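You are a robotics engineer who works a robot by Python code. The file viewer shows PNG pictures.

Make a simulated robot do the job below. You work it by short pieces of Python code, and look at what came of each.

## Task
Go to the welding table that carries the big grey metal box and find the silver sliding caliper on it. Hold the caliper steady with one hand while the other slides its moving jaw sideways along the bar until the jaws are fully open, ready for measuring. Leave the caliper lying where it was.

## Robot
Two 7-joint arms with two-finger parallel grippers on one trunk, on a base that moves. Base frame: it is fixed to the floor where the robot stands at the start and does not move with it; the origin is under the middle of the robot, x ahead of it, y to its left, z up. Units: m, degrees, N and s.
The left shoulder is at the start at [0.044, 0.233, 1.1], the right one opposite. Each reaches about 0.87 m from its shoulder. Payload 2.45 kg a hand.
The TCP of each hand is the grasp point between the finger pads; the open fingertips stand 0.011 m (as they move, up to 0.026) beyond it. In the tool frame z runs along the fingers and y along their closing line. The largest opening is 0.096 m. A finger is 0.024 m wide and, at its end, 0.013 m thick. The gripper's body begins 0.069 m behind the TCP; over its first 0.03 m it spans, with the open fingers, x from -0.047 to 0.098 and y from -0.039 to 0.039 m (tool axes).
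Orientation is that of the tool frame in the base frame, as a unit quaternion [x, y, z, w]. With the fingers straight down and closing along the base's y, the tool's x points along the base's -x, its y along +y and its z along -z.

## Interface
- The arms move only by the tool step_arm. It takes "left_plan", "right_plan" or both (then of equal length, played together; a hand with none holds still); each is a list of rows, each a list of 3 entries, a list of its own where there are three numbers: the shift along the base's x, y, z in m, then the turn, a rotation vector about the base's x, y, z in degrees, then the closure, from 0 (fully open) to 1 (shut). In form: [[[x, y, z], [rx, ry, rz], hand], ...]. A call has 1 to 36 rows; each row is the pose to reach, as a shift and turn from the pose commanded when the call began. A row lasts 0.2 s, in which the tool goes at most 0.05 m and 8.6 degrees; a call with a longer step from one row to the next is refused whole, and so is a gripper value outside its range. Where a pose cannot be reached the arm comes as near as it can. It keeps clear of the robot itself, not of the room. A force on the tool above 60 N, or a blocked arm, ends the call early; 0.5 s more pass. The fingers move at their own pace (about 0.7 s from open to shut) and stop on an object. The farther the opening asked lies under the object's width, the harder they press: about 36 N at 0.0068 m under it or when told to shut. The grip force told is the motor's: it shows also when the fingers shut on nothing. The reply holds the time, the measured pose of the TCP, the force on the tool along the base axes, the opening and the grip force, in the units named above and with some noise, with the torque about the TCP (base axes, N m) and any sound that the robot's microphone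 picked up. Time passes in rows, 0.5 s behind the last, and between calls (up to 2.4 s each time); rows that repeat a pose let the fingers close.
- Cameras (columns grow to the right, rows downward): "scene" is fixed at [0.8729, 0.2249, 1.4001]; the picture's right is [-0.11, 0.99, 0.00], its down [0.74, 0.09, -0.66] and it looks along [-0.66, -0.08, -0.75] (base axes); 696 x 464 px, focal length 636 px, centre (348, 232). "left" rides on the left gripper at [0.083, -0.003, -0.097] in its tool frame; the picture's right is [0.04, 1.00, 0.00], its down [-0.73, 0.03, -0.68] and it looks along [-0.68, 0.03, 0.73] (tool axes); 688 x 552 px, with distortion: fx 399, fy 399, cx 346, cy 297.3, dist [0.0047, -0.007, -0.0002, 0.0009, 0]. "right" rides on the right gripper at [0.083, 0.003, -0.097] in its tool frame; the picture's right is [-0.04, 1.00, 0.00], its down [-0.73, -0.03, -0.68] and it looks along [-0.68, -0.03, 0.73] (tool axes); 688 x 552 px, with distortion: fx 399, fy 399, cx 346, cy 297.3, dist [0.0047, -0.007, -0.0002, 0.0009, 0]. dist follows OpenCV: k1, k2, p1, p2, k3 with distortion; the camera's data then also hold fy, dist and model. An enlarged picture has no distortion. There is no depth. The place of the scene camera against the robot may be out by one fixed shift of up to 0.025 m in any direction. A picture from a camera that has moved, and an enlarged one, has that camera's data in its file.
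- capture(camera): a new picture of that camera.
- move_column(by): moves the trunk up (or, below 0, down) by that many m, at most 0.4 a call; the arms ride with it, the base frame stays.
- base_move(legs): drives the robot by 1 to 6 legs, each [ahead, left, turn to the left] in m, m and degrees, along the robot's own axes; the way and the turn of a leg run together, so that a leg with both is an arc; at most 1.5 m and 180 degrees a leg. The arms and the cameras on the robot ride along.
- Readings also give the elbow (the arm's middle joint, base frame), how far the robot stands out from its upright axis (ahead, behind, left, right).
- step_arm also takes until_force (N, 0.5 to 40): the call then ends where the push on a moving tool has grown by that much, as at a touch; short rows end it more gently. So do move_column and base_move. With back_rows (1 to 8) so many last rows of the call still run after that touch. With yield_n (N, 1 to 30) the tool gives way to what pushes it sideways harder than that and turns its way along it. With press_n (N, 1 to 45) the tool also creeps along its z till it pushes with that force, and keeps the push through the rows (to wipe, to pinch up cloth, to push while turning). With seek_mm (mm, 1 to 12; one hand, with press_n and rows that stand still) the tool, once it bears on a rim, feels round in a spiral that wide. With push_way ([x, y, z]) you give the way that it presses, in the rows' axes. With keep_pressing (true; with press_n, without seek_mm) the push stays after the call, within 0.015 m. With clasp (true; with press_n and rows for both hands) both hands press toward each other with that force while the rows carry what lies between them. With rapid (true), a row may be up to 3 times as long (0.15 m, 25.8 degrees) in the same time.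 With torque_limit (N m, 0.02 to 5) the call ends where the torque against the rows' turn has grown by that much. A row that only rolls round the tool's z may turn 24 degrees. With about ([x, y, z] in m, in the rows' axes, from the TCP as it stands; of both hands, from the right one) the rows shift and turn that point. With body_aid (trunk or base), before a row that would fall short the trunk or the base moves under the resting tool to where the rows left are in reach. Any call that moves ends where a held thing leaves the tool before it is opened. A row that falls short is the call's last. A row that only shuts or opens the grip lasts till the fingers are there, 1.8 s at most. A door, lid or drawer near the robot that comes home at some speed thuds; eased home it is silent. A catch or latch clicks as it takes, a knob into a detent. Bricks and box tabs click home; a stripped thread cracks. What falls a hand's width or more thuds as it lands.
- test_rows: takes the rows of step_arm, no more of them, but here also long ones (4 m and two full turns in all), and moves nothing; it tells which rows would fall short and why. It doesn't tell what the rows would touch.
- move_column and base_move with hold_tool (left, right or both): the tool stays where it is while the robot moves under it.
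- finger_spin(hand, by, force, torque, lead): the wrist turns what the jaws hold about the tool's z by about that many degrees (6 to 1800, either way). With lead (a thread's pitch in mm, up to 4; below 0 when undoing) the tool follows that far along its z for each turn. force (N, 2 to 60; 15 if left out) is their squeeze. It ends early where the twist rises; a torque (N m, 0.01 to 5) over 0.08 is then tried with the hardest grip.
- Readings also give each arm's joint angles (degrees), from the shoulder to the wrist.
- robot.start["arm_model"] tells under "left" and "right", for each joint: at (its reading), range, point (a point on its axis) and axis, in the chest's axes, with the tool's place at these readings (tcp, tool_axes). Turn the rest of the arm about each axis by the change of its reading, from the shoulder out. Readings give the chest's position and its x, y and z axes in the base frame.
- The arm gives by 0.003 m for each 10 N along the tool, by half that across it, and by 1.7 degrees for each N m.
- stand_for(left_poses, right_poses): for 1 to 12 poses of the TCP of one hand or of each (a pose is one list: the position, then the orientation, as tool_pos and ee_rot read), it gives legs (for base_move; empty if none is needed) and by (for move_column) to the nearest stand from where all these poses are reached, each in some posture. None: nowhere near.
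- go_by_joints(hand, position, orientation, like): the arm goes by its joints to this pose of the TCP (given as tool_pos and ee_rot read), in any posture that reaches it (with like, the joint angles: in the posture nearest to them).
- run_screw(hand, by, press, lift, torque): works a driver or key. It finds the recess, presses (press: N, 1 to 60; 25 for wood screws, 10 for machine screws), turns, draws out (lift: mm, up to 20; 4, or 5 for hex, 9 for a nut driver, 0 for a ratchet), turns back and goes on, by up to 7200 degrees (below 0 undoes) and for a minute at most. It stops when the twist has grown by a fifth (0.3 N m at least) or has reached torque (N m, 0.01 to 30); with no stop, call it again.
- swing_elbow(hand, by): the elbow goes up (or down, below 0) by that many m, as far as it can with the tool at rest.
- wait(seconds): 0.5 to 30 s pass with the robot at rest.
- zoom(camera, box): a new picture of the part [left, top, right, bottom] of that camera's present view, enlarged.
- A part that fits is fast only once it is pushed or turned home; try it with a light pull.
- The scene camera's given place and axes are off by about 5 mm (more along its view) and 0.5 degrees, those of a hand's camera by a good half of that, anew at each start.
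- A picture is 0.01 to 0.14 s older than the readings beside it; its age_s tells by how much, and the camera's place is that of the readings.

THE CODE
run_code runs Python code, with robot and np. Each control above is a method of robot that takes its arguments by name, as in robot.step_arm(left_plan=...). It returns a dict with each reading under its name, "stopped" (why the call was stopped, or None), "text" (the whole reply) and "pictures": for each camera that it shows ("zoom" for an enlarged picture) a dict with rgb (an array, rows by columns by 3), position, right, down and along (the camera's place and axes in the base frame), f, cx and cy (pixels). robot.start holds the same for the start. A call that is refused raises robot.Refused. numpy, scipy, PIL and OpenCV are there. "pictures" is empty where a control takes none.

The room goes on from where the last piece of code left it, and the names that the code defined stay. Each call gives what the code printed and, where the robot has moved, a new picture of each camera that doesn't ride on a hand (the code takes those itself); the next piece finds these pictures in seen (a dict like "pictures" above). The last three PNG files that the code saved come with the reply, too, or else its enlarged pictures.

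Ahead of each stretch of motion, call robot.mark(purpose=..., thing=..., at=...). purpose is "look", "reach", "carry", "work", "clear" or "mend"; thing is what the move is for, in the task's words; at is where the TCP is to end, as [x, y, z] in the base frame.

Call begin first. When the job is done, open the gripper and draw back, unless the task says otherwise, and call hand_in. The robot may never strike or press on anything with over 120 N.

Request:
begin()

```text
The code runs in /workdir/runs/start0.
clock: 0.0
left_tool_pos: [0.3937, 0.3373, 1.0045]
left_ee_rot: [0.002, 1.0, 0.0, -0.001]
left_ft_force: [1.5, -0.3, -0.5]
left_ft_torque: [-0.01, 0.03, 0.01]
left_opening: 0.0961
left_gripper_force: 0.1
left_joint angles: [-12.1, 120.4, 23.3, 121.3, 116.3, -77.0, 39.2]
left_elbow: [0.1313, 0.5213, 1.2667]
right_tool_pos: [0.3135, -0.0342, 0.9749]
right_ee_rot: [0.001, 1.0, 0.0, 0.0]
right_ft_force: [0.4, -0.5, 0.0]
right_ft_torque: [0.0, 0.02, 0.01]
right_opening: 0.096
right_gripper_force: 0.0
right_joint angles: [89.7, 19.0, -68.0, 128.2, -82.4, 109.8, -70.7]
right_elbow: [0.3767, -0.3169, 1.0751]
trunk travel left (down, up): [-0.269, 0.298]
robot x, y, heading: [0.003, 0.004, 0.1]
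stands out: [0.445, 0.305, 0.595, 0.399]
chest position: [0.0312, -0.0076, 1.1022]
chest axes: [[0.9938, -0.0015, -0.1111], [0.0023, 1.0, 0.0074], [0.1111, -0.0076, 0.9938]]
at 0 s; pictures: scene
```

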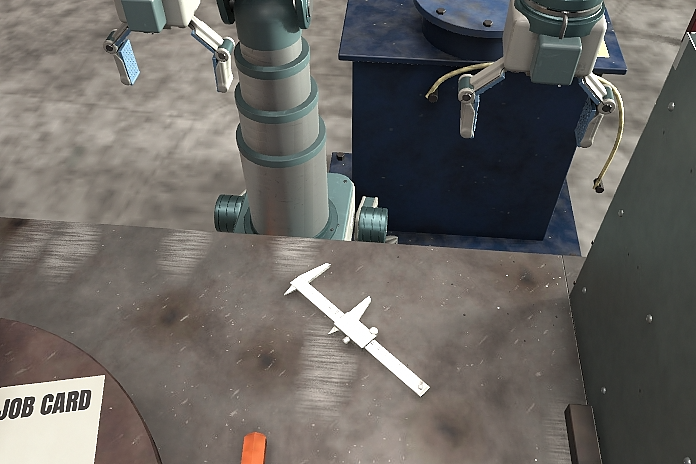

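```python
from PIL import Image
import json
print(robot.start.keys())
print(robot.start['text'])
print(robot.start['arm_model'])
p=robot.start['pictures']['scene']
print({k:v for k,v in p.items() if k!='rgb'})
z=robot.zoom(camera='scene',box=[270,250,450,410])
print(z['text'])
zz=z['pictures']['zoom']
print({k:v for k,v in zz.items() if k!='rgb'}, zz['rgb'].shape)
Image.fromarray(zz['rgb']).save('z.png')
for c in ['left','right']:
    r=robot.capture(camera=c)
    q=r['pictures'][c]
    print({k:v for k,v in q.items() if k!='rgb'})
    Image.fromarray(q['rgb']).save(c+'.png')
    globals()['cap0_'+c]=q
```

```text
dict_keys(['stopped', 'text', 'clock', 'left_tool_pos', 'left_ee_rot', 'left_ft_force', 'left_ft_torque', 'left_opening', 'left_gripper_force', 'left_joint angles', 'left_elbow', 'right_tool_pos', 'right_ee_rot', 'right_ft_force', 'right_ft_torque', 'right_opening', 'right_gripper_force', 'right_joint angles', 'right_elbow', 'trunk travel left (down, up)', 'robot x, y, heading', 'stands out', 'chest position', 'chest axes', 'pictures', 'arm_model'])
clock: 0.0
left_tool_pos: [0.3937, 0.3373, 1.0045]
left_ee_rot: [0.002, 1.0, 0.0, -0.001]
left_ft_force: [1.5, -0.3, -0.5]
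left_ft_torque: [-0.01, 0.03, 0.01]
left_opening: 0.0961
left_gripper_force: 0.1
left_joint angles: [-12.1, 120.4, 23.3, 121.3, 116.3, -77.0, 39.2]
left_elbow: [0.1313, 0.5213, 1.2667]
right_tool_pos: [0.3135, -0.0342, 0.9749]
right_ee_rot: [0.001, 1.0, 0.0, 0.0]
right_ft_force: [0.4, -0.5, 0.0]
right_ft_torque: [0.0, 0.02, 0.01]
right_opening: 0.096
right_gripper_force: 0.0
right_joint angles: [89.7, 19.0, -68.0, 128.2, -82.4, 109.8, -70.7]
right_elbow: [0.3767, -0.3169, 1.0751]
trunk travel left (down, up): [-0.269, 0.298]
robot x, y, heading: [0.003, 0.004, 0.1]
stands out: [0.445, 0.305, 0.595, 0.399]
chest position: [0.0312, -0.0076, 1.1022]
chest axes: [[0.9938, -0.0015, -0.1111], [0.0023, 1.0, 0.0074], [0.1111, -0.0076, 0.9938]]
{'left': {'at': [-12.11, 120.39, 23.32, 121.29, 116.35, -77.0, 39.22], 'range': [[-66.0, 170.0], [-23.0, 147.0], [-147.0, 147.0], [2.0, 144.0], [-164.0, 164.0], [-115.0, 115.0], [-172.0, 172.0]], 'point': [[0.0135, 0.1696, -0.0026], [0.0135, 0.2405, -0.0031], [0.0242, 0.3297, 0.0472], [0.0786, 0.5317, 0.1692], [0.175, 0.4882, 0.1714], [0.3417, 0.3544, 0.144], [0.3481, 0.3536, 0.0894]], 'axis': [[-0.0008, -1.0, 0.0074], [0.979, -0.0023, -0.2037], [-0.1038, -0.8662, -0.4888], [0.2265, 0.458, -0.8596], [-0.7737, 0.6207, 0.1268], [-0.6307, -0.7735, -0.062], [-0.1159, 0.0149, 0.9931]], 'slides': [False, False, False, False, False, False, False], 'tcp': [0.3657, 0.3514, -0.0611], 'tool_axes': [[-0.9933, 0.0019, -0.1159], [0.0036, 0.9999, -0.0146], [0.1159, -0.0149, -0.9931]]}, 'right': {'at': [89.69, 19.01, -68.04, 128.23, -82.42, 109.77, -70.69], 'range': [[-66.0, 170.0], [-23.0, 147.0], [-147.0, 147.0], [2.0, 144.0], [-164.0, 164.0], [-115.0, 115.0], [-172.0, 172.0]], 'point': [[0.0132, -0.1532, -0.0002], [0.0132, -0.2242, 0.0003], [0.1105, -0.2578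, 0.0006], [0.3467, -0.3096, 0.0126], [0.3398, -0.2103, 0.0486], [0.2651, -0.0179, 0.1104], [0.2715, -0.0187, 0.0558]], 'axis': [[-0.0008, -1.0, 0.0074], [0.0008, -0.0074, -1.0], [0.9452, -0.3266, 0.0031], [-0.1228, -0.3466, 0.9299], [-0.3471, 0.8928, 0.2869], [-0.9378, -0.3308, -0.1053], [0.1166, -0.0143, -0.9931]], 'slides': [False, False, False, False, False, False, False], 'tcp': [0.2891, -0.0209, -0.0947], 'tool_axes': [[-0.9932, -0.0002, -0.1166], [0.0015, 0.9999, -0.0142], [0.1166, -0.0143, -0.9931]]}}
{'position': array([0.8729, 0.2249, 1.4001]), 'right': array([-0.1146,  0.9934,  0.    ]), 'down': array([ 0.7427,  0.0857, -0.6641]), 'along': array([-0.6597, -0.0761, -0.7476]), 'f': 635.6, 'cx': 348.0, 'cy': 232.0, 'age_s': 0.055}
2.90 times; it has an f, cx and cy of its own
{'position': array([0.8729, 0.2249, 1.4001]), 'right': array([-0.1146,  0.9934,  0.    ]), 'down': array([ 0.7427,  0.0857, -0.6641]), 'along': array([-0.6597, -0.0761, -0.7476]), 'f': 1843.2, 'cx': 313.2, 'cy': -52.2, 'age_s': 0.055} (464, 696, 3)
{'position': array([0.3131, 0.3328, 1.1021]), 'right': array([-3.600e-02,  9.994e-01,  5.000e-04]), 'down': array([0.7352, 0.0261, 0.6773]), 'along': array([ 0.6769,  0.0247, -0.7357]), 'f': 399.0, 'cx': 346.0, 'cy': 297.3, 'fy': 399.0, 'dist': array([ 0.0047, -0.007 , -0.0002,  0.0009,  0.    ]), 'model': 'radial', 'age_s': 0.052}
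{'position': array([ 0.2305, -0.0312,  1.0728]), 'right': array([ 4.35e-02,  9.99e-01, -7.00e-04]), 'down': array([ 0.7344, -0.0315,  0.6781]), 'along': array([ 0.6774, -0.0299, -0.735 ]), 'f': 399.0, 'cx': 346.0, 'cy': 297.3, 'fy': 399.0, 'dist': array([ 0.0047, -0.007 , -0.0002,  0.0009,  0.    ]), 'model': 'radial', 'age_s': 0.046}
at 0 s; pictures: z.png, left.png, right.png
```

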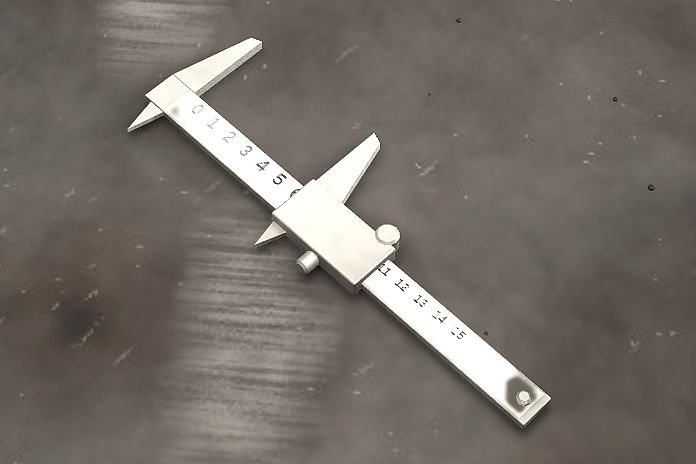

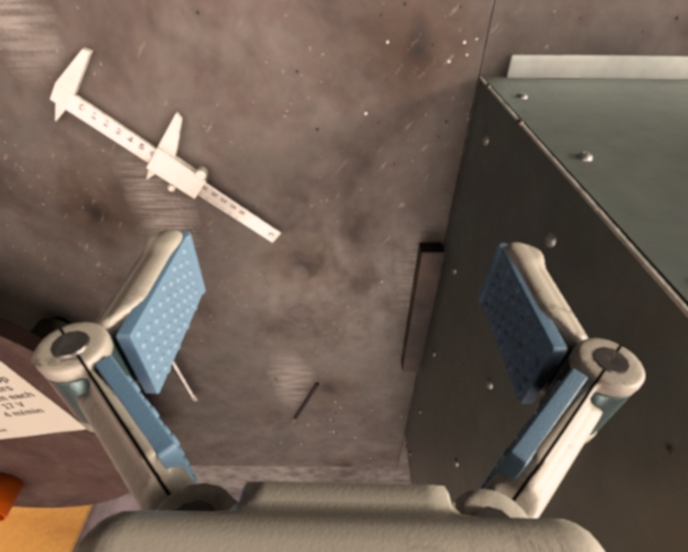

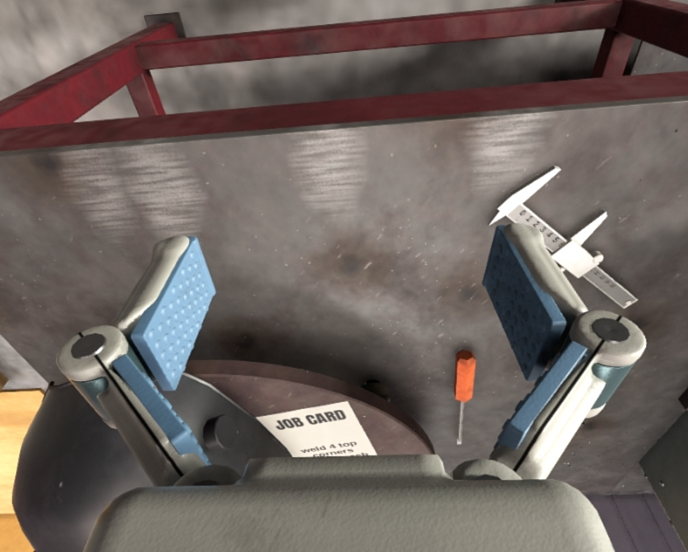

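```python
def Z(cam,box,name):
    r=robot.zoom(camera=cam,box=box); q=r['pictures']['zoom']
    Image.fromarray(q['rgb']).save(name+'.png')
    print(name,r['text'],{k:v for k,v in q.items() if k!='rgb'},q['rgb'].shape)
    return q
zs=Z('scene',[270,255,450,405],'zs')
zl=Z('left',[35,35,300,255],'zl')
zr=Z('right',[470,155,655,315],'zr')
```

```text
zs 3.09 times; it has an f, cx and cy of its own {'position': array([0.8729, 0.2249, 1.4001]), 'right': array([-0.1146,  0.9934,  0.    ]), 'down': array([ 0.7427,  0.0857, -0.6641]), 'along': array([-0.6597, -0.0761, -0.7476]), 'f': 1966.0, 'cx': 310.9, 'cy': -71.1, 'age_s': 0.055} (464, 696, 3)
zl 2.48 times; it has an f, cx and cy of its own {'position': array([0.3131, 0.3328, 1.1021]), 'right': array([-3.600e-02,  9.994e-01,  5.000e-04]), 'down': array([0.7352, 0.0261, 0.6773]), 'along': array([ 0.6769,  0.0247, -0.7357]), 'f': 989.3, 'cx': 788.5, 'cy': 652.6, 'age_s': 0.052} (548, 688, 3)
zr 3.43 times; it has an f, cx and cy of its own {'position': array([ 0.2305, -0.0312,  1.0728]), 'right': array([ 4.35e-02,  9.99e-01, -7.00e-04]), 'down': array([ 0.7344, -0.0315,  0.6781]), 'along': array([ 0.6774, -0.0299, -0.735 ]), 'f': 1367.9, 'cx': -396.8, 'cy': 487.1, 'age_s': 0.046} (548, 688, 3)
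at 0 s; pictures: zs.png, zl.png, zr.png
```

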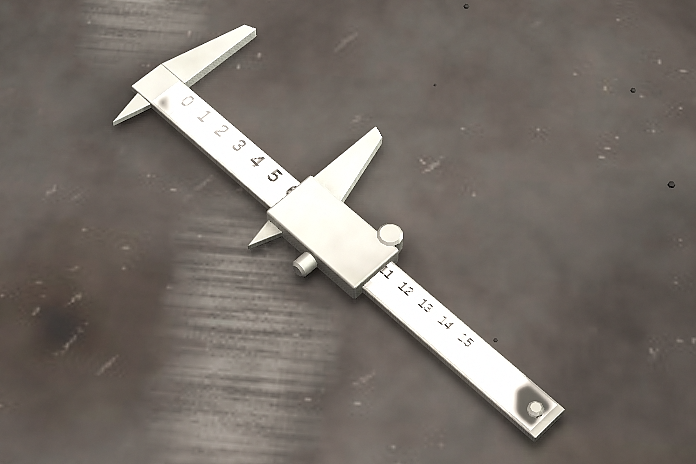

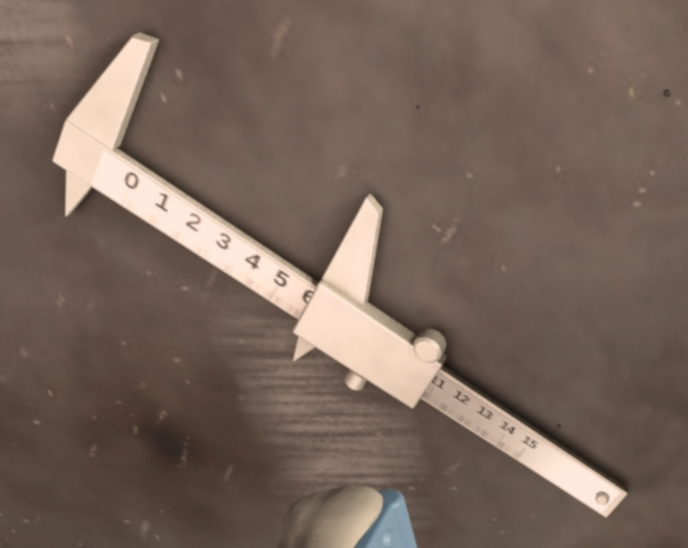

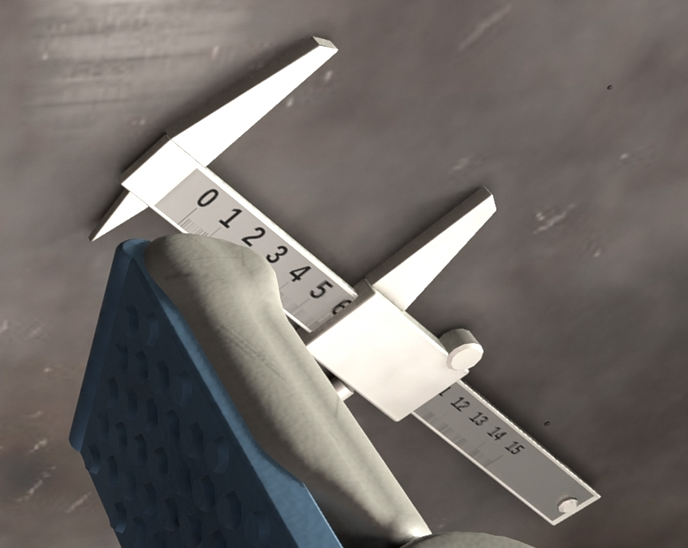

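```python
np.set_printoptions(precision=4,suppress=True,linewidth=150)
def ray(q,uv):
    d=q['along']+q['right']*(uv[0]-q['cx'])/q['f']+q['down']*(uv[1]-q['cy'])/q['f']
    return np.array(q['position']),d/np.linalg.norm(d)
def tri(obs):
    A=np.zeros((3,3));b=np.zeros(3);R=[]
    for q,uv in obs:
        o,d=ray(q,uv);M=np.eye(3)-np.outer(d,d);A+=M;b+=M@o;R.append((o,M))
    p=np.linalg.solve(A,b)
    return p,[round(float(np.linalg.norm(M@(p-o)))*1000,1) for o,M in R]
def onz(q,uv,z):
    o,d=ray(q,uv);return o+d*(z-o[2])/d[2]
def proj(q,p):
    v=np.array(p)-q['position'];return np.array([q['cx']+q['f']*(v@q['right'])/(v@q['along']),q['cy']+q['f']*(v@q['down'])/(v@q['along'])])
F={'smalltip':[(114,124),(66,216),(90,240)],
'headA':[(132,86),(53,160),(121,184)],
'headB':[(163,64),(66,122),(169,137)],
'stud':[(535,408),(601,499),(567,507)],
'endA':[(534,436),(607,517),(555,525)],
'endB':[(564,408),(627,494),(601,497)],
'wheel':[(390,233),(428,349),(464,357)],
'slFA':[(267,211),(294,332),(305,348)],
'slBA':[(355,288),(413,407),(397,421)],
'slFB':[(312,176),(320,286),(372,288)],
'speck':[(495,340),(559,426),(547,423)]}
for k,v in F.items():
    print(k,*tri(list(zip([zs,zl,zr],v))),' LR',*tri(list(zip([zl,zr],v[1:]))))
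```

```text
smalltip [0.4321 0.094  0.7654] [6.3, 6.7, 6.1]  LR [0.4398 0.092  0.7537] [0.8, 0.8]
headA [0.4145 0.0983 0.7668] [6.7, 7.0, 6.3]  LR [0.4219 0.0964 0.7547] [0.5, 0.5]
headB [0.4024 0.108  0.7667] [7.2, 7.1, 6.8]  LR [0.4096 0.1059 0.7543] [1.2, 1.2]
stud [0.5363 0.2625 0.7667] [5.8, 4.7, 7.2]  LR [0.5464 0.2637 0.7555] [1.2, 1.2]
endA [0.546  0.2634 0.7649] [5.4, 5.1, 6.9]  LR [0.5565 0.265  0.7537] [1.4, 1.4]
endB [0.5343 0.2729 0.7651] [5.8, 4.8, 7.3]  LR [0.5445 0.2744 0.7537] [1.4, 1.4]
wheel [0.4728 0.2061 0.7694] [6.5, 5.8, 7.4]  LR [0.4819 0.2062 0.7574] [0.8, 0.8]
slFA [0.468  0.1597 0.7692] [6.1, 6.3, 6.5]  LR [0.4765 0.1591 0.7578] [1.0, 1.0]
slBA [0.4966 0.1955 0.7684] [5.9, 5.6, 6.9]  LR [0.5058 0.1955 0.7572] [1.0, 1.0]
slFB [0.4503 0.1737 0.7682] [7.1, 6.8, 7.6]  LR [0.459  0.1728 0.7557] [1.9, 1.9]
speck [0.5073 0.2476 0.76  ] [6.0, 5.2, 7.3]  LR [0.5169 0.2486 0.7483] [1.3, 1.3]
at 0 s; pictures: none, as the robot has not moved
```

```python
z1=Z('scene',[310,285,410,360],'z1')
z2=Z('scene',[270,250,360,315],'z2')
z3=Z('scene',[360,340,450,405],'z3')
```

```text
z1 6.19 times; it has an f, cx and cy of its own {'position': array([0.8729, 0.2249, 1.4001]), 'right': array([-0.1146,  0.9934,  0.    ]), 'down': array([ 0.7427,  0.0857, -0.6641]), 'along': array([-0.6597, -0.0761, -0.7476]), 'f': 3932.1, 'cx': 273.8, 'cy': -327.9, 'age_s': 0.055} (464, 696, 3)
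z2 7.14 times; it has an f, cx and cy of its own {'position': array([0.8729, 0.2249, 1.4001]), 'right': array([-0.1146,  0.9934,  0.    ]), 'down': array([ 0.7427,  0.0857, -0.6641]), 'along': array([-0.6597, -0.0761, -0.7476]), 'f': 4537.0, 'cx': 583.6, 'cy': -128.5, 'age_s': 0.055} (464, 696, 3)
z3 7.14 times; it has an f, cx and cy of its own {'position': array([0.8729, 0.2249, 1.4001]), 'right': array([-0.1146,  0.9934,  0.    ]), 'down': array([ 0.7427,  0.0857, -0.6641]), 'along': array([-0.6597, -0.0761, -0.7476]), 'f': 4537.0, 'cx': -58.9, 'cy': -771.0, 'age_s': 0.055} (464, 696, 3)
at 0 s; pictures: z1.png, z2.png, z3.png
```

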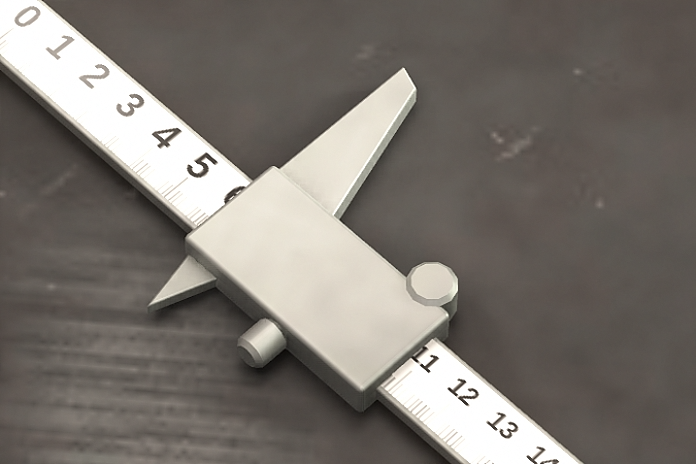

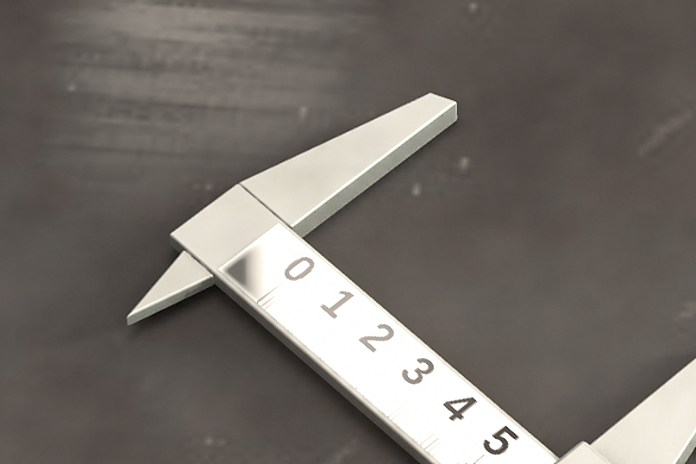

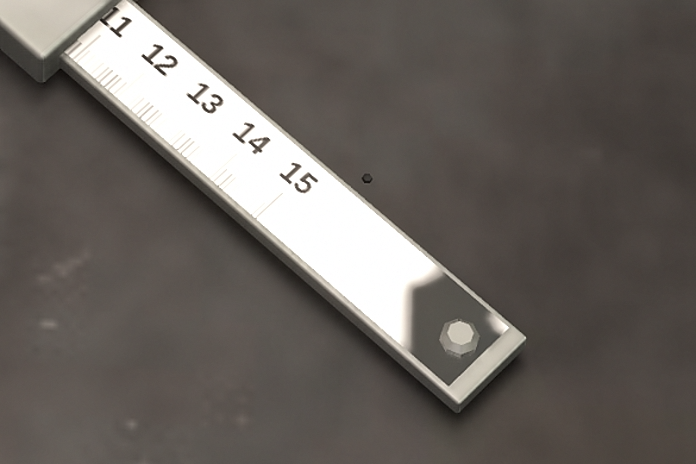

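```python
from scipy.optimize import least_squares
from scipy.spatial.transform import Rotation as Rot
import cv2
def adj(q,x):
    R=Rot.from_rotvec(x[3:6]).as_matrix()
    o=dict(q);o['position']=q['position']+x[:3]
    for k in ['right','down','along']:o[k]=R@q[k]
    return o
sc=robot.start['pictures']['scene']
OBS=[]
for k,v in F.items():
    for ci,(q,uv) in enumerate(zip([zs,zl,zr],v)):OBS.append((k,ci,q,uv,2.0))
OBS+=[('boxc',0,sc,(571,293),1.5),('boxc',1,cap0_left,(480,78),1.5),
('w1',0,sc,(512,306),.7),('w1',1,cap0_left,(366,113),.7)][:2]
OBS+=[('sp2',0,zs,(632,90),2),('sp2',1,zl,(667,93),2),('sp3',0,zs,(435,85),2),('sp3',1,zl,(418,106),2),('sp4',0,zs,(466,6),2),('sp4',2,zr,(609,87),2)]
names=sorted({o[0] for o in OBS})
P0=np.array([tri([(o[2],o[3]) for o in OBS if o[0]==n])[0] for n in names])
def res(x):
    C=x[:18].reshape(3,6);P=x[18:].reshape(-1,3);r=[]
    for k,ci,q,uv,s in OBS:r+=list((proj(adj(q,C[ci]),P[names.index(k)])-uv)/s)
    r+=list(C[0,:3]/0.015)+list(C[0,3:]/np.radians(.4))
    for i in (1,2):r+=list(C[i,:3]/0.002)+list(C[i,3:]/np.radians(.25))
    return np.array(r)
s=least_squares(res,np.r_[np.zeros(18),P0.ravel()],x_scale=0.001)
C=s.x[:18].reshape(3,6);P=dict(zip(names,s.x[18:].reshape(-1,3)))
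print(s.cost,C[:,:3],np.degrees(C[:,3:]))
for k in P:print(k,P[k])
H=(P['headA']+P['headB'])/2;E=(P['endA']+P['endB'])/2
u=E-H;L=np.linalg.norm(u);print('L',L,u/L);u[2]=0;u/=np.linalg.norm(u);n=np.array([-u[1],u[0],0]);print(H,E,np.degrees(np.arctan2(u[1],u[0])))
for k in P:print(k,np.round(1000*np.array([(P[k]-H)@u,(P[k]-H)@n,(P[k]-H)[2]]),1))
def rect(q,z,name,s0=-.02,s1=.235,t0=-.04,t1=.06,k=5000,H_=None):
    H_=H if H_ is None else H_
    S,T=np.meshgrid(np.arange(s0,s1,1/k),np.arange(t1,t0,-1/k))
    Pw=H_[None,None]+S[...,None]*u+T[...,None]*n;Pw[...,2]=z
    v=Pw-q['position'];mx=q['cx']+q['f']*(v@q['right'])/(v@q['along']);my=q['cy']+q['f']*(v@q['down'])/(v@q['along'])
    im=cv2.remap(q['rgb'],mx.astype('f'),my.astype('f'),cv2.INTER_CUBIC).copy()
    for a in np.arange(np.ceil(s0*100)/100,s1,.01):
        x=int((a-s0)*k);cv2.line(im,(x,0),(x,12),(0,255,0),1);cv2.putText(im,str(int(round(a*1000))),(x-10,25),0,.4,(0,255,0))
        for b in np.arange(np.ceil(t0*100)/100,t1,.01):cv2.circle(im,(x,int((t1-b)*k)),1,(255,0,0),-1)
    if name:Image.fromarray(im).save(name+'.png')
    return im
rect(adj(zs,C[0]),H[2],'rs');rect(adj(zl,C[1]),H[2],'rl')
sca=adj(sc,C[0])
# box top
o,d=ray(sca,(690,35));t=((P['boxc']-o)[:2]@d[:2])/(d[:2]@d[:2]);print('box top',o+t*d)
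for uv in [(0,217),(565,256)]:print('edge',onz(sca,uv,P['speck'][2]))
print('box far',onz(adj(cap0_left,C[1]),(407,432),P['speck'][2]))
```

```text
327.687200606009 [[-0.0091  0.0163 -0.0271]
 [ 0.0041 -0.0003 -0.0106]
 [-0.0039  0.      0.0111]] [[ 0.0475 -1.484   1.8854]
 [ 0.8962 -0.348   0.059 ]
 [ 0.1978  0.5858 -0.4477]]
boxc [0.3993 0.4424 0.7514]
endA [0.5582 0.2711 0.7534]
endB [0.5462 0.2806 0.7536]
headA [0.4277 0.1038 0.7436]
headB [0.415  0.114  0.7435]
slBA [0.5101 0.2032 0.753 ]
slFA [0.4816 0.167  0.7513]
slFB [0.4632 0.1812 0.75  ]
smalltip [0.446  0.0993 0.7425]
sp2 [0.402  0.3009 0.7421]
sp3 [0.4091 0.2224 0.7398]
sp4 [0.395  0.2189 0.7609]
speck [0.5196 0.2556 0.7466]
stud [0.5485 0.2702 0.7549]
wheel [0.4856 0.2139 0.7538]
L 0.21235072966477064 [0.6163 0.7861 0.047 ]
[0.4213 0.1089 0.7435] [0.5522 0.2758 0.7535] 51.90098468181891
boxc [248.8 223.2   7.8]
endA [212.1  -7.7   9.9]
endB [212.2   7.7  10.1]
headA [-0.1 -8.1  0.1]
headB [ 0.1  8.1 -0.1]
slBA [128.9 -11.6   9.4]
slFA [ 82.9 -11.5   7.8]
slFB [82.7 11.7  6.5]
smalltip [  7.7 -25.3  -1. ]
sp2 [139.2 133.7  -1.4]
sp3 [81.8 79.7 -3.7]
sp4 [70.3 88.6 17.4]
speck [176.1  13.2   3.1]
stud [205.4  -0.5  11.4]
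wheel [122.3  14.3  10.3]
box top [0.3974 0.4379 1.0953]
edge [ 0.3826 -0.2957  0.7466]
edge [0.3411 0.4356 0.7466]
box far [0.9554 0.4675 0.7466]
at 0 s; pictures: rs.png, rl.png
```

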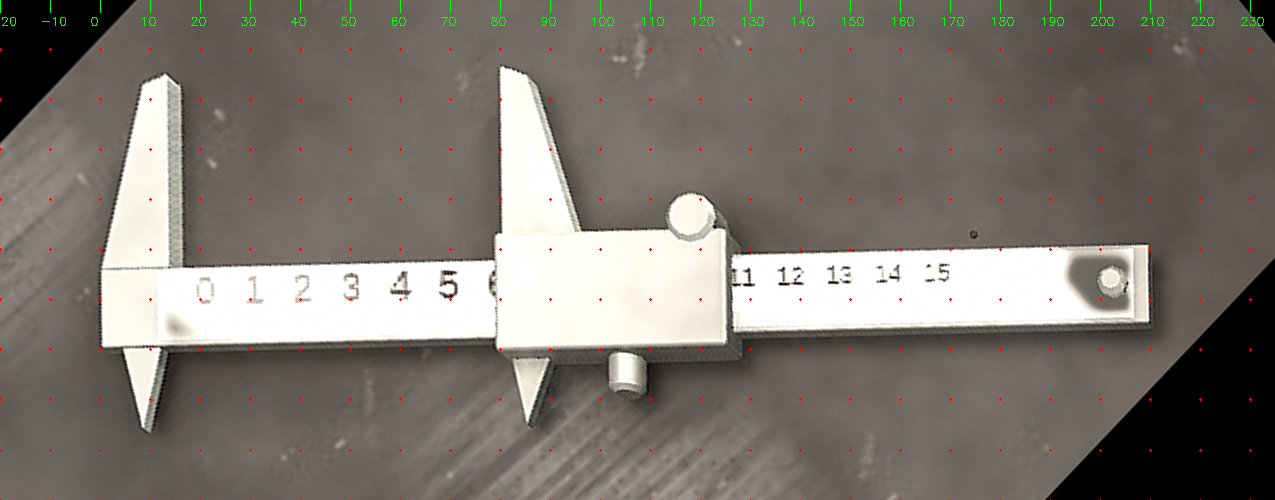

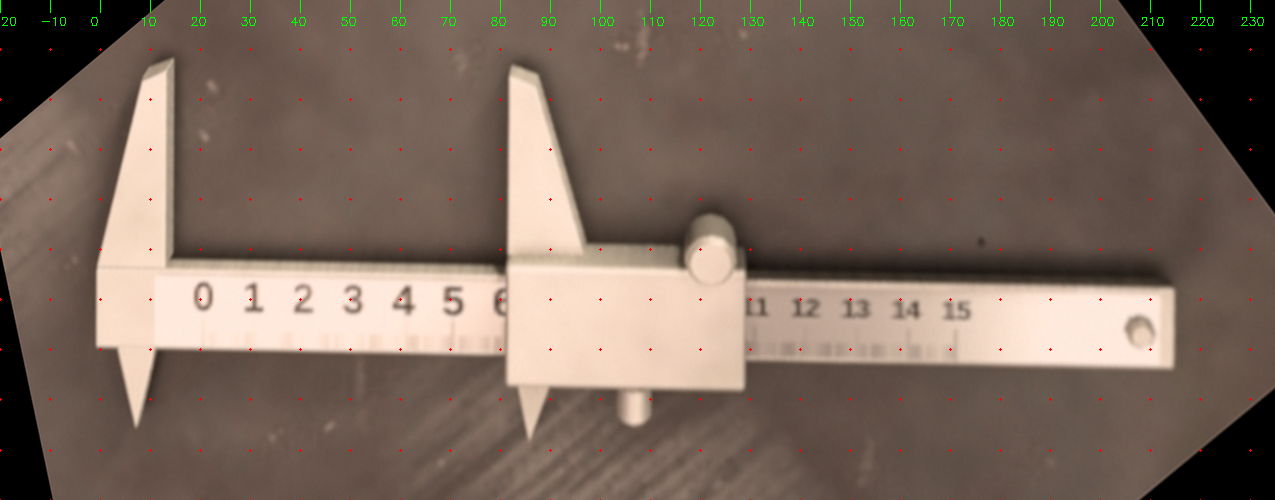

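```python
OBS=[o for o in OBS if o[0]!='sp4']+[('sp3',2,zr,(609,87),2)]
names=sorted({o[0] for o in OBS})
P0=np.array([tri([(o[2],o[3]) for o in OBS if o[0]==n_])[0] for n_ in names])
s=least_squares(res,np.r_[np.zeros(18),P0.ravel()],x_scale=0.001)
C=s.x[:18].reshape(3,6);P=dict(zip(names,s.x[18:].reshape(-1,3)))
print(s.cost,C[:,:3],np.degrees(C[:,3:]))
H=(P['headA']+P['headB'])/2;E=(P['endA']+P['endB'])/2
u=E-H;L=np.linalg.norm(u);print('L',L,u/L);u[2]=0;u/=np.linalg.norm(u);n=np.array([-u[1],u[0],0]);print(H,E,np.degrees(np.arctan2(u[1],u[0])))
for k in P:print(k,P[k],np.round(1000*np.array([(P[k]-H)@u,(P[k]-H)@n,(P[k]-H)[2]]),1))
rect(adj(zs,C[0]),H[2],'rs');rect(adj(zl,C[1]),H[2],'rl')
sca=adj(sc,C[0])
o,d=ray(sca,(690,35));t=((P['boxc']-o)[:2]@d[:2])/(d[:2]@d[:2]);print('box top',o+t*d)
for uv in [(0,217),(565,256)]:print('edge',onz(sca,uv,P['speck'][2]))
print('box far',onz(adj(cap0_left,C[1]),(407,432),P['speck'][2]))
for uv in [(420,243),(402,368)]:print('strip',onz(adj(cap0_left,C[1]),uv,P['speck'][2]))
def vh(q,top,bot,z):
    p=onz(q,top,z);o,d=ray(q,bot);t=((p-o)[:2]@d[:2])/(d[:2]@d[:2]);return z-(o+t*d)[2]
print('slider h',vh(adj(z1,C[0]),(361,391),(361,413),P['slBA'][2]),'bar h',vh(adj(z3,C[0]),(460,401),(458,414),E[2]),'jaw',vh(adj(z2,C[0]),(456,103),(457,119),H[2]))
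```

```text
7.562480310867736 [[ 0.013   0.0018 -0.0095]
 [-0.0001 -0.0002 -0.0009]
 [-0.0001  0.0002  0.0011]] [[-0.1036 -0.2239  0.2994]
 [ 0.0481  0.0498  0.0071]
 [ 0.0939 -0.0315 -0.1227]]
L 0.2149057579984124 [ 0.6247  0.7809 -0.0002]
[0.4157 0.1019 0.7549] [0.5499 0.2697 0.7549] 51.34093507877391
boxc [0.3948 0.4422 0.7524] [252.7 228.9  -2.5]
endA [0.5559 0.2649 0.7549] [214.9  -7.7  -0. ]
endB [0.544  0.2745 0.7549] [214.9   7.7  -0.1]
headA [0.4219 0.097  0.7551] [ 0.  -7.9  0.2]
headB [0.4095 0.1068 0.7548] [-0.   7.9 -0.2]
slBA [0.5058 0.1959 0.7579] [129.7 -11.6   2.9]
slFA [0.4765 0.1596 0.7584] [ 83.  -11.4   3.4]
slFB [0.4584 0.1736 0.7568] [82.7 11.5  1.8]
smalltip [0.4399 0.0926 0.7538] [  7.9 -24.7  -1.2]
sp2 [0.396  0.2974 0.7495] [140.4 137.5  -5.4]
sp3 [0.403  0.2175 0.7494] [82.3 82.2 -5.5]
speck [0.5165 0.2489 0.7494] [177.7  13.1  -5.6]
stud [0.5461 0.264  0.7565] [208.   -0.6   1.6]
wheel [0.4814 0.2065 0.7586] [122.8  14.    3.7]
box top [0.3964 0.4458 1.1096]
edge [ 0.3539 -0.3212  0.7494]
edge [0.3328 0.4428 0.7494]
box far [0.9501 0.4621 0.7494]
strip [0.5549 0.4207 0.7494]
strip [0.7707 0.4298 0.7494]
slider h 0.007809044184602265 bar h 0.004226566452953384 jaw 0.004614897645508043
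at 0 s; pictures: rs.png, rl.png
```

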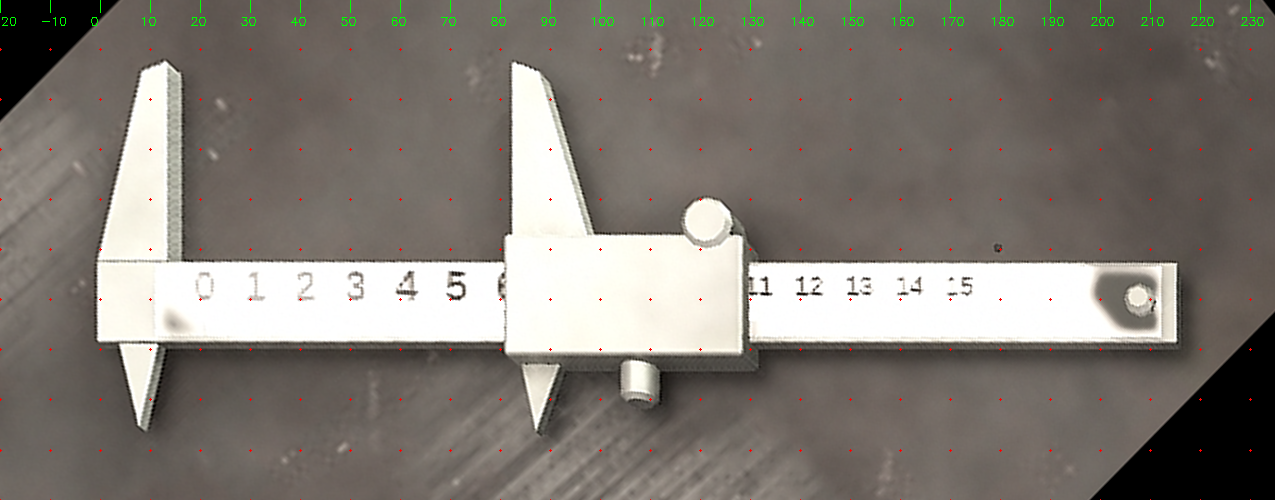

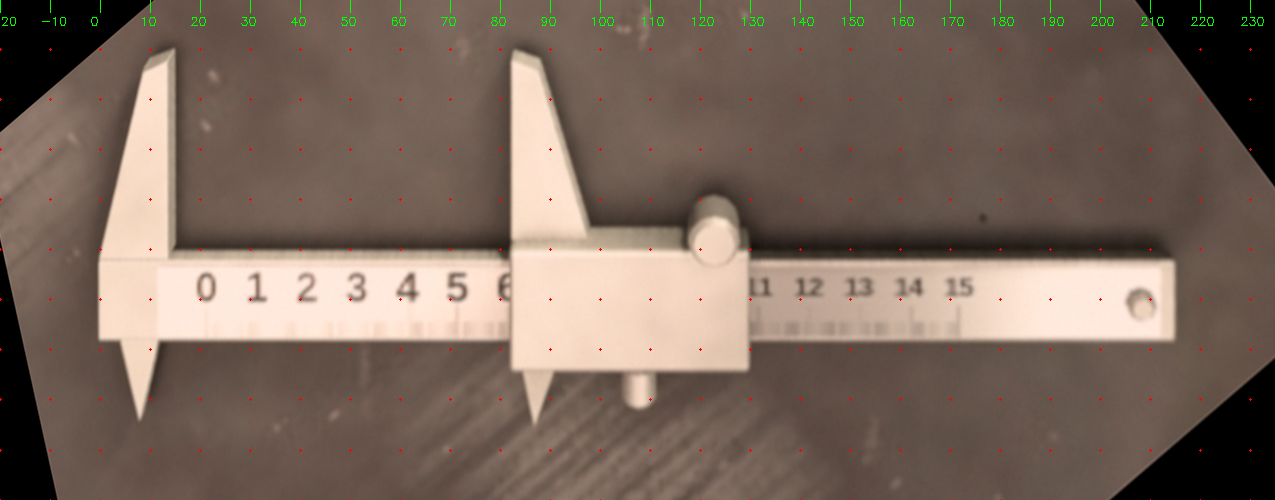

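```python
st=robot.start
AM=st['arm_model']
def fk(h,q,st_):
    m=AM[h];R=np.eye(3);t=np.zeros(3);pts=[]
    for i in range(7):
        p=np.array(m['point'][i]);a=np.array(m['axis'][i]);a=a/np.linalg.norm(a)
        pts.append(R@p+t)
        Ri=Rot.from_rotvec(a*np.radians(q[i]-m['at'][i])).as_matrix()
        t=t+R@(p-Ri@p);R=R@Ri
    Cc=np.array(st_['chest axes']).T;c=np.array(st_['chest position'])
    return Cc@(R@np.array(m['tcp'])+t)+c, Cc@R@np.array(m['tool_axes']).T, np.array(pts)@Cc.T+c
for h in ['left','right']:print(*fk(h,st[h+'_joint angles'],st),sep='\n')
ez=np.array([0,0,1.])
def ori(xdir,tilt):
    # hand leans toward its own +x by tilt
    a=np.radians(tilt);z=-ez*np.cos(a)-xdir*np.sin(a);x=xdir*np.cos(a)-ez*np.sin(a)
    return Rot.from_matrix(np.c_[x,np.cross(z,x),z])
ZT=0.749
def pose(s_,t_,h_,R,ext=0.025):
    tip=H+s_*u+t_*n;tip[2]=ZT+h_
    return tip-R.as_matrix()[:,2]*ext
RL=ori(u,8);RR=ori(-u,8)
pL=pose(.126,.00375,.003,RL);pR=pose(.029,0,.003,RR)
print(pL,pR)
def ik(h,p,R,q0,st_,fix=None):
    lo,hi=np.array(AM[h]['range']).T
    def f(q):
        a,B,_=fk(h,q,st_)
        r=np.r_[(a-p)*1000,np.degrees(Rot.from_matrix(B@R.as_matrix().T).as_rotvec())*3,(q-q0)*0.005]
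        if fix:r=np.r_[r,fix(q,_)]
        return r
    s=least_squares(f,np.clip(q0,lo+.1,hi-.1),bounds=(lo,hi));return s.x,np.linalg.norm(s.fun[:6])
def boxd(pts):
    best=9
    for a,b in zip(pts[:-1],pts[1:]):
        for t in np.linspace(0,1,15):
            p=a+(b-a)*t;d=np.array([max(0,.395-p[0]),max(0,.442-p[1]),max(0,p[2]-1.115)]);best=min(best,np.linalg.norm(d))
    return best
for p in [pL,pL+.08*u]:
    q,e=ik('left',p,RL,np.array(st['left_joint angles'])+[0,0,0,0,0,0,-120],st);pts=fk('left',q,st)[2];print('min',q.round(),round(e,2),pts[3],boxd(pts))
    for ey in [.45,.4,.35,.3,.25]:
        q,e=ik('left',p,RL,q,st,lambda q,pts:(pts[3][1]-ey)*200);pts=fk('left',q,st)[2];print(ey,q.round(),round(e,2),pts[3],boxd(pts))
q,e=ik('right',pR,RR,np.array(st['right_joint angles']),st);print(q.round(),e,fk('right',q,st)[2])
def rows(p0,R0,p1,R1,g0,g1,N):
    rv=np.degrees((R1*R0.inv()).as_rotvec());out=[]
    for i in range(1,N+1):
        a=i/N;out.append([list((p1-p0)*a),list(rv*a),g0+(g1-g0)*a])
    return out
lp=rows(np.array(st['left_tool_pos']),Rot.from_quat(st['left_ee_rot']),pL,RL,0,.5,24)
rp=rows(np.array(st['right_tool_pos']),Rot.from_quat(st['right_ee_rot']),pR,RR,0,.62,24)
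print(robot.test_rows(left_plan=lp,right_plan=rp))
```

```text
[0.3887 0.3439 1.0034]
[[-1.      0.0048  0.0051]
 [ 0.0049  1.     -0.0066]
 [-0.0051 -0.0066 -0.9999]]
[[0.0447 0.162  1.0994]
 [0.0448 0.2329 1.0994]
 [0.0612 0.3217 1.1489]
 [0.1293 0.5227 1.2656]
 [0.2253 0.479  1.2567]
 [0.3876 0.3452 1.2099]
 [0.3879 0.3448 1.1549]]
[ 0.3081 -0.0282  0.9761]
[[-1.      0.0023  0.0056]
 [ 0.0023  1.     -0.0068]
 [-0.0056 -0.0068 -1.    ]]
[[ 0.0439 -0.1608  1.0994]
 [ 0.0438 -0.2318  1.0994]
 [ 0.1405 -0.2656  1.0886]
 [ 0.3765 -0.3178  1.074 ]
 [ 0.3739 -0.2188  1.1113]
 [ 0.307  -0.0267  1.1826]
 [ 0.3073 -0.0271  1.1276]]
[0.4937 0.2053 0.7768] [0.4316 0.1218 0.7768]
min [-64. 147.  39.  97. 116. -49. -84.] 0.0 [0.3338 0.403  1.1788] 0.074348813755363
0.45 [-66. 144.  43.  98. 112. -51. -82.] 2.32 [0.329  0.4153 1.1681] 0.06292880807669761
0.4 [-64. 147.  39.  97. 116. -49. -84.] 0.02 [0.3338 0.403  1.1787] 0.07434210362292136
0.35 [-64. 147.  39.  97. 116. -49. -84.] 0.36 [0.334  0.403  1.1782] 0.07423739743316639
0.3 [-64. 147.  40.  97. 116. -49. -84.] 0.7 [0.3341 0.4029 1.1778] 0.07413414652399075
0.25 [-64. 147.  40.  97. 116. -49. -84.] 1.04 [0.3343 0.4029 1.1773] 0.07403241399081889
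min [ -66.  146.   37.   84.  125.  -53. -101.] 0.0 [0.3326 0.4099 1.1672] 0.052155328016225085
0.45 [ -66.  145.   38.   85.  123.  -53. -100.] 2.66 [0.3295 0.4151 1.1665] 0.04798548758875062
0.4 [ -65.  147.   35.   84.  127.  -52. -102.] 0.03 [0.3345 0.4046 1.1727] 0.05794904272150298
0.35 [ -65.  147.   35.   83.  127.  -52. -102.] 0.41 [0.3347 0.4045 1.1722] 0.05786897071661748
0.3 [ -65.  147.   35.   83.  127.  -52. -102.] 0.79 [0.3349 0.4044 1.1717] 0.0577914834678753
0.25 [ -65.  147.   36.   83.  127.  -52. -102.] 1.17 [0.335  0.4043 1.1711] 0.05771668014401085
[  81.    2.  -93.   90. -110.   80. -142.] 0.0009594628572113859 [[ 0.0439 -0.1608  1.0994]
 [ 0.0438 -0.2318  1.0994]
 [ 0.1433 -0.2359  1.0734]
 [ 0.3763 -0.2153  1.0108]
 [ 0.4082 -0.1154  0.996 ]
 [ 0.4137  0.0995  0.9813]
 [ 0.4185  0.1054  0.9268]]
{'stopped': None, 'text': 'every row is in reach', 'every row is in reach': '', 'pictures': {}}
at 0 s; pictures: scene
```

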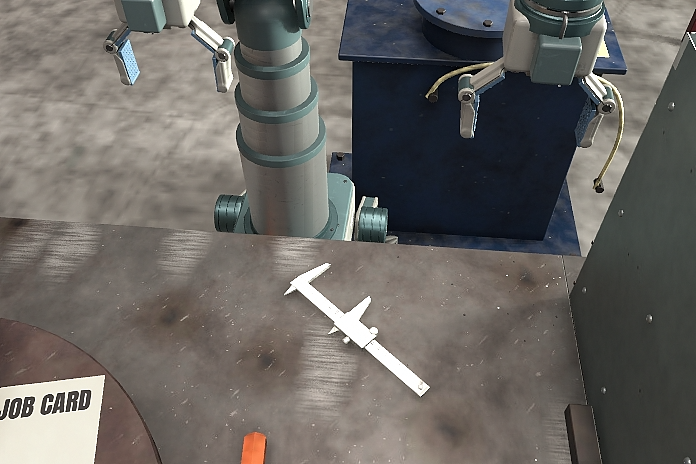

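```python
Z('scene',[560,0,696,120],'a');Z('scene',[170,110,450,270],'b')
def moved(st_,dx,dy,th,dz):
    R=Rot.from_euler('z',th,degrees=True).as_matrix()
    return {'chest axes':(R@np.array(st_['chest axes']).T).T,'chest position':R@np.array(st_['chest position'])+[dx,dy,dz]}
rng=np.random.default_rng(0)
lo,hi=np.array(AM['left']['range']).T
sol=[]
for i in range(60):
    q,e=ik('left',pL+.08*u,RL,rng.uniform(lo,hi),st)
    if e<.5:
        pts=fk('left',q,st)[2];sol.append((round(boxd(pts),3),q.round(),pts[3]))
for s_ in sorted(sol,key=lambda a:-a[0])[:25]:print(*s_)
def track(h,p1,R1,st_):
    q=np.array(st[h+'_joint angles']);p0,R0,_=fk(h,q,st_);R0=Rot.from_matrix(R0);rv=(R1*R0.inv()).as_rotvec();md=9
    for a in np.linspace(.125,1,8):
        q,e=ik(h,p0+(p1-p0)*a,Rot.from_rotvec(rv*a)*R0,q,st_);md=min(md,boxd(fk(h,q,st_)[2]))
    return q,e,md
for m in [(0,0,0,0),(0,0,0,.1),(0,0,0,.18),(0,-.1,0,0),(0,-.1,0,.08),(-.05,-.1,0,0),(0,-.1,15,0),(0,-.15,15,0),(0,-.15,20,0),(0,0,15,0)]:
    s2=moved(st,*m);q,e,md=track('left',pL,RL,s2);q2,e2=ik('left',pL+.08*u,RL,q,s2);pts=fk('left',q2,s2)[2]
    qr,er,_=track('right',pR,RR,s2)
    print(m,'L',q.round(),q2.round(),round(e2,1),round(md,3),round(boxd(pts),3),pts[3],'R',qr.round(),round(er,1))
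```

```text
a 3.87 times; it has an f, cx and cy of its own {'position': array([0.8729, 0.2249, 1.4001]), 'right': array([-0.1146,  0.9934,  0.    ]), 'down': array([ 0.7427,  0.0857, -0.6641]), 'along': array([-0.6597, -0.0761, -0.7476]), 'f': 2457.5, 'cx': -649.6, 'cy': 897.1, 'age_s': 0.055} (464, 696, 3)
b 2.49 times; it has an f, cx and cy of its own {'position': array([0.8729, 0.2249, 1.4001]), 'right': array([-0.1146,  0.9934,  0.    ]), 'down': array([ 0.7427,  0.0857, -0.6641]), 'along': array([-0.6597, -0.0761, -0.7476]), 'f': 1579.9, 'cx': 442.5, 'cy': 336.4, 'age_s': 0.055} (464, 696, 3)
0.152 [ 116.  -17.  147.   84. -123.  -54. -172.] [0.3666 0.1478 1.1886]
0.152 [ 116.  -17.  147.   84. -122.  -54. -172.] [0.3665 0.1467 1.1878]
0.152 [112. -22. 138.  84.  66.  60.   4.] [0.3644 0.1227 1.1665]
0.152 [111. -23. 136.  84.  68.  61.   4.] [0.3636 0.1174 1.1608]
0.152 [116. -17. 147.  84.  57.  54.   8.] [0.3666 0.1477 1.1885]
0.087 [  47.   26.  -24.   84. -133.  115.   74.] [0.2712 0.3742 0.8814]
0.087 [  47.   26.  -24.   84.   47. -115. -106.] [0.2712 0.3743 0.8815]
0.087 [  47.   26.  -24.   84. -133.  115.   74.] [0.2712 0.3742 0.8814]
0.087 [  47.   26.  -24.   84.   47. -115. -106.] [0.2712 0.3743 0.8815]
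0.07 [  50.   31.  -32.   84. -125.  110.   79.] [0.273  0.3976 0.9005]
0.065 [  51.   33.  -35.   84.   57. -109. -100.] [0.2738 0.4045 0.9074]
0.063 [ 116.   32. -147.   84.  -51.   51.   77.] [0.336  0.3998 1.1773]
0.063 [ 116.   32. -147.   84.  -51.   51.   77.] [0.336  0.3998 1.1773]
0.058 [-65. 147.  35.  84. -53.  52.  78.] [0.3345 0.4046 1.1728]
0.058 [-65. 147.  35.  84. -53.  52.  78.] [0.3345 0.4046 1.1728]
0.058 [-65. 147.  35.  84. -53.  52.  78.] [0.3345 0.4046 1.1728]
0.053 [  55.   37.  -42.   84.   63. -104.  -98.] [0.2763 0.4203 0.9261]
0.052 [-66. 146.  37.  84. -55.  53.  79.] [0.3326 0.4099 1.1672]
0.052 [ -66.  146.   37.   84.  125.  -53. -101.] [0.3326 0.4099 1.1672]
0.052 [-66. 146.  37.  84. -55.  53.  79.] [0.3326 0.4099 1.1672]
0.052 [-66. 146.  37.  84. -55.  53.  79.] [0.3326 0.4099 1.1672]
0.052 [-66. 146.  37.  84. -55.  53.  79.] [0.3326 0.4099 1.1672]
0.029 [ 105.   41. -126.   84.  -69.   62.   85.] [0.3201 0.4383 1.1265]
0.026 [ 103.   42. -122.   84.  108.  -64.  -95.] [0.3176 0.4427 1.1176]
0.021 [  98.   44. -113.   84.  -78.   69.   87.] [0.3115 0.4511 1.0948]
(0, 0, 0, 0) L [-66. 145.  43.  97. 113. -51. -83.] [ -66.  146.   37.   84.  125.  -53. -101.] 0.0 0.054 0.052 [0.3326 0.4099 1.1672] R [  79.    2.  -90.   90. -112.   83. -143.] 0.0
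(0, 0, 0, 0.1) L [-66. 147.  28. 102. 110. -27. -82.] [ -66.  147.   24.   91.  125.  -28. -101.] 51.2 0.092 0.078 [0.334  0.4089 1.2638] R [  71.    0.  -97.   81. -118.   73. -146.] 0.0
(0, 0, 0, 0.18) L [-66. 147.  20. 105. 103. -15. -76.] [-66. 147.  17.  96. 120. -16. -96.] 110.6 0.115 0.09 [0.3327 0.4117 1.3421] R [  65.   -3. -102.   69. -121.   64. -150.] 0.0
(0, -0.1, 0, 0) L [-66. 132.  43.  95. 111. -56. -95.] [ -66.  137.   35.   78.  126.  -57. -114.] 0.0 0.1 0.093 [0.3038 0.3528 1.1572] R [  79.  -15.  -91.   68. -110.   80. -147.] 0.0
(0, -0.1, 0, 0.08) L [ -66.  147.   21.   91.  130.  -34. -107.] [ -66.  147.   15.   80.  145.  -35. -125.] 22.7 0.122 0.131 [0.3323 0.3125 1.2416] R [  72.  -17.  -97.   60. -114.   73. -150.] 0.0
(-0.05, -0.1, 0, 0) L [ -66.  142.   37.   82.  124.  -54. -106.] [ -66.  147.   26.   66.  143.  -54. -125.] 10.0 0.121 0.127 [0.2843 0.3081 1.1644] R [  80.  -18.  -89.   55. -109.   79. -157.] 0.0
(0, -0.1, 15, 0) L [ -66.  147.   45.   93.  115.  -47. -100.] [ -66.  147.   41.   83.  121.  -46. -112.] 56.7 0.121 0.096 [0.2209 0.3757 1.1699] R [  79.    3.  -89.   84. -113.   83. -135.] 0.0
(0, -0.15, 15, 0) L [ -66.  147.   41.   87.  120.  -50. -108.] [ -66.  147.   38.   77.  126.  -48. -120.] 50.9 0.146 0.123 [0.2202 0.3268 1.1685] R [  80.   -6.  -89.   72. -112.   81. -138.] 0.0
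(0, -0.15, 20, 0) L [ -66.  147.   45.   90.  115.  -45. -107.] [ -66.  147.   42.   81.  121.  -43. -117.] 79.0 0.151 0.122 [0.1787 0.343  1.1702] R [  79.    1.  -88.   78. -112.   82. -134.] 0.0
(0, 0, 15, 0) L [-66. 147.  49. 104. 106. -40. -84.] [-66. 147.  47.  94. 112. -41. -97.] 81.0 0.072 0.045 [0.2218 0.4741 1.1722] R [  77.   20.  -87.  104. -115.   85. -133.] 0.0
at 0 s; pictures: a.png, b.png
```

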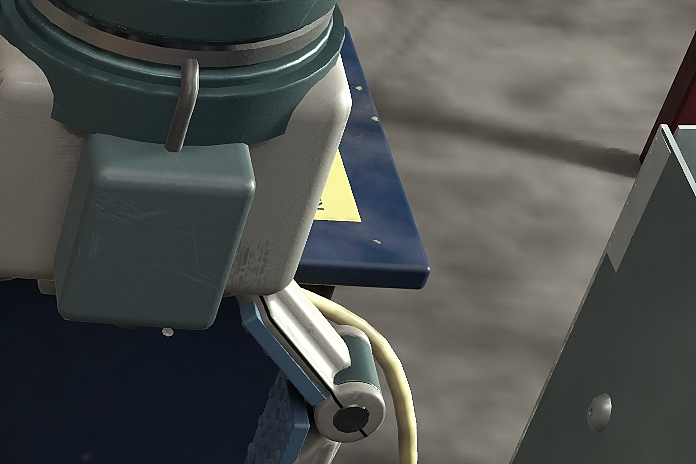

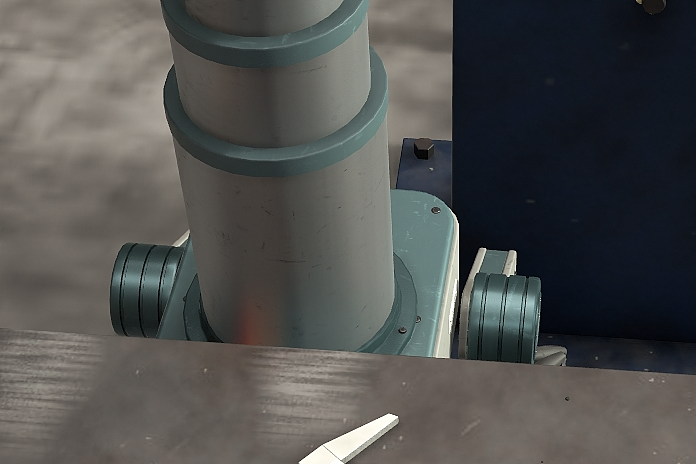

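```python
for m in [(.01,-.1,0,0),(.01,-.12,0,0),(.01,-.14,0,0),(.015,-.14,4,0),(.015,-.16,5,0)]:
    s2=moved(st,*m);q,e,md=track('left',pL,RL,s2);q2,e2=ik('left',pL+.085*u,RL,q,s2);pts=fk('left',q2,s2)[2]
    qr,er,_=track('right',pR,RR,s2)
    print(m,'L',q.round(),q2.round(),round(e2,1),round(md,3),round(boxd(pts),3),pts[3],'R',qr.round(),round(er,1),fk('right',qr,s2)[2][3])
print(robot.stand_for(left_poses=[list(pL)+list(RL.as_quat()),list(pL+.085*u)+list(RL.as_quat())],right_poses=[list(pR)+list(RR.as_quat())]*2)['text'])
```

```text
(0.01, -0.1, 0, 0) L [-65. 131.  42.  98. 110. -56. -94.] [ -66.  135.   37.   79.  123.  -57. -113.] 0.0 0.097 0.086 [0.3068 0.3613 1.1553] R [  79.  -15.  -92.   71. -111.   81. -145.] 0.0 [ 0.3636 -0.214   1.0054]
(0.01, -0.12, 0, 0) L [-65. 129.  41.  96. 110. -56. -97.] [ -66.  134.   36.   77.  124.  -58. -116.] 0.0 0.107 0.096 [0.3023 0.3465 1.1536] R [  79.  -19.  -92.   65. -110.   80. -146.] 0.0 [ 0.3553 -0.2123  1.008 ]
(0.01, -0.14, 0, 0) L [ -64.  128.   40.   95.  111.  -57. -100.] [ -66.  133.   35.   75.  126.  -59. -120.] 0.0 0.118 0.106 [0.2986 0.3307 1.1521] R [  78.  -23.  -90.   59. -112.   81. -149.] 0.3 [ 0.343  -0.2105  1.0045]
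(0.015, -0.14, 4, 0) L [ -66.  134.   42.   93.  113.  -57. -101.] [ -66.  142.   31.   72.  133.  -57. -124.] 0.0 0.12 0.119 [0.3025 0.3144 1.1605] R [  79.  -18.  -91.   65. -111.   80. -144.] 0.0 [ 0.3694 -0.2146  1.0081]
(0.015, -0.16, 5, 0) L [ -66.  134.   41.   90.  114.  -57. -105.] [ -66.  144.   27.   68.  139.  -57. -129.] 0.0 0.132 0.136 [0.3026 0.2893 1.1618] R [  80.  -21.  -91.   60. -110.   80. -145.] 0.0 [ 0.3627 -0.2134  1.0105]
legs: []
by: 0.0
at 0 s; pictures: scene
```

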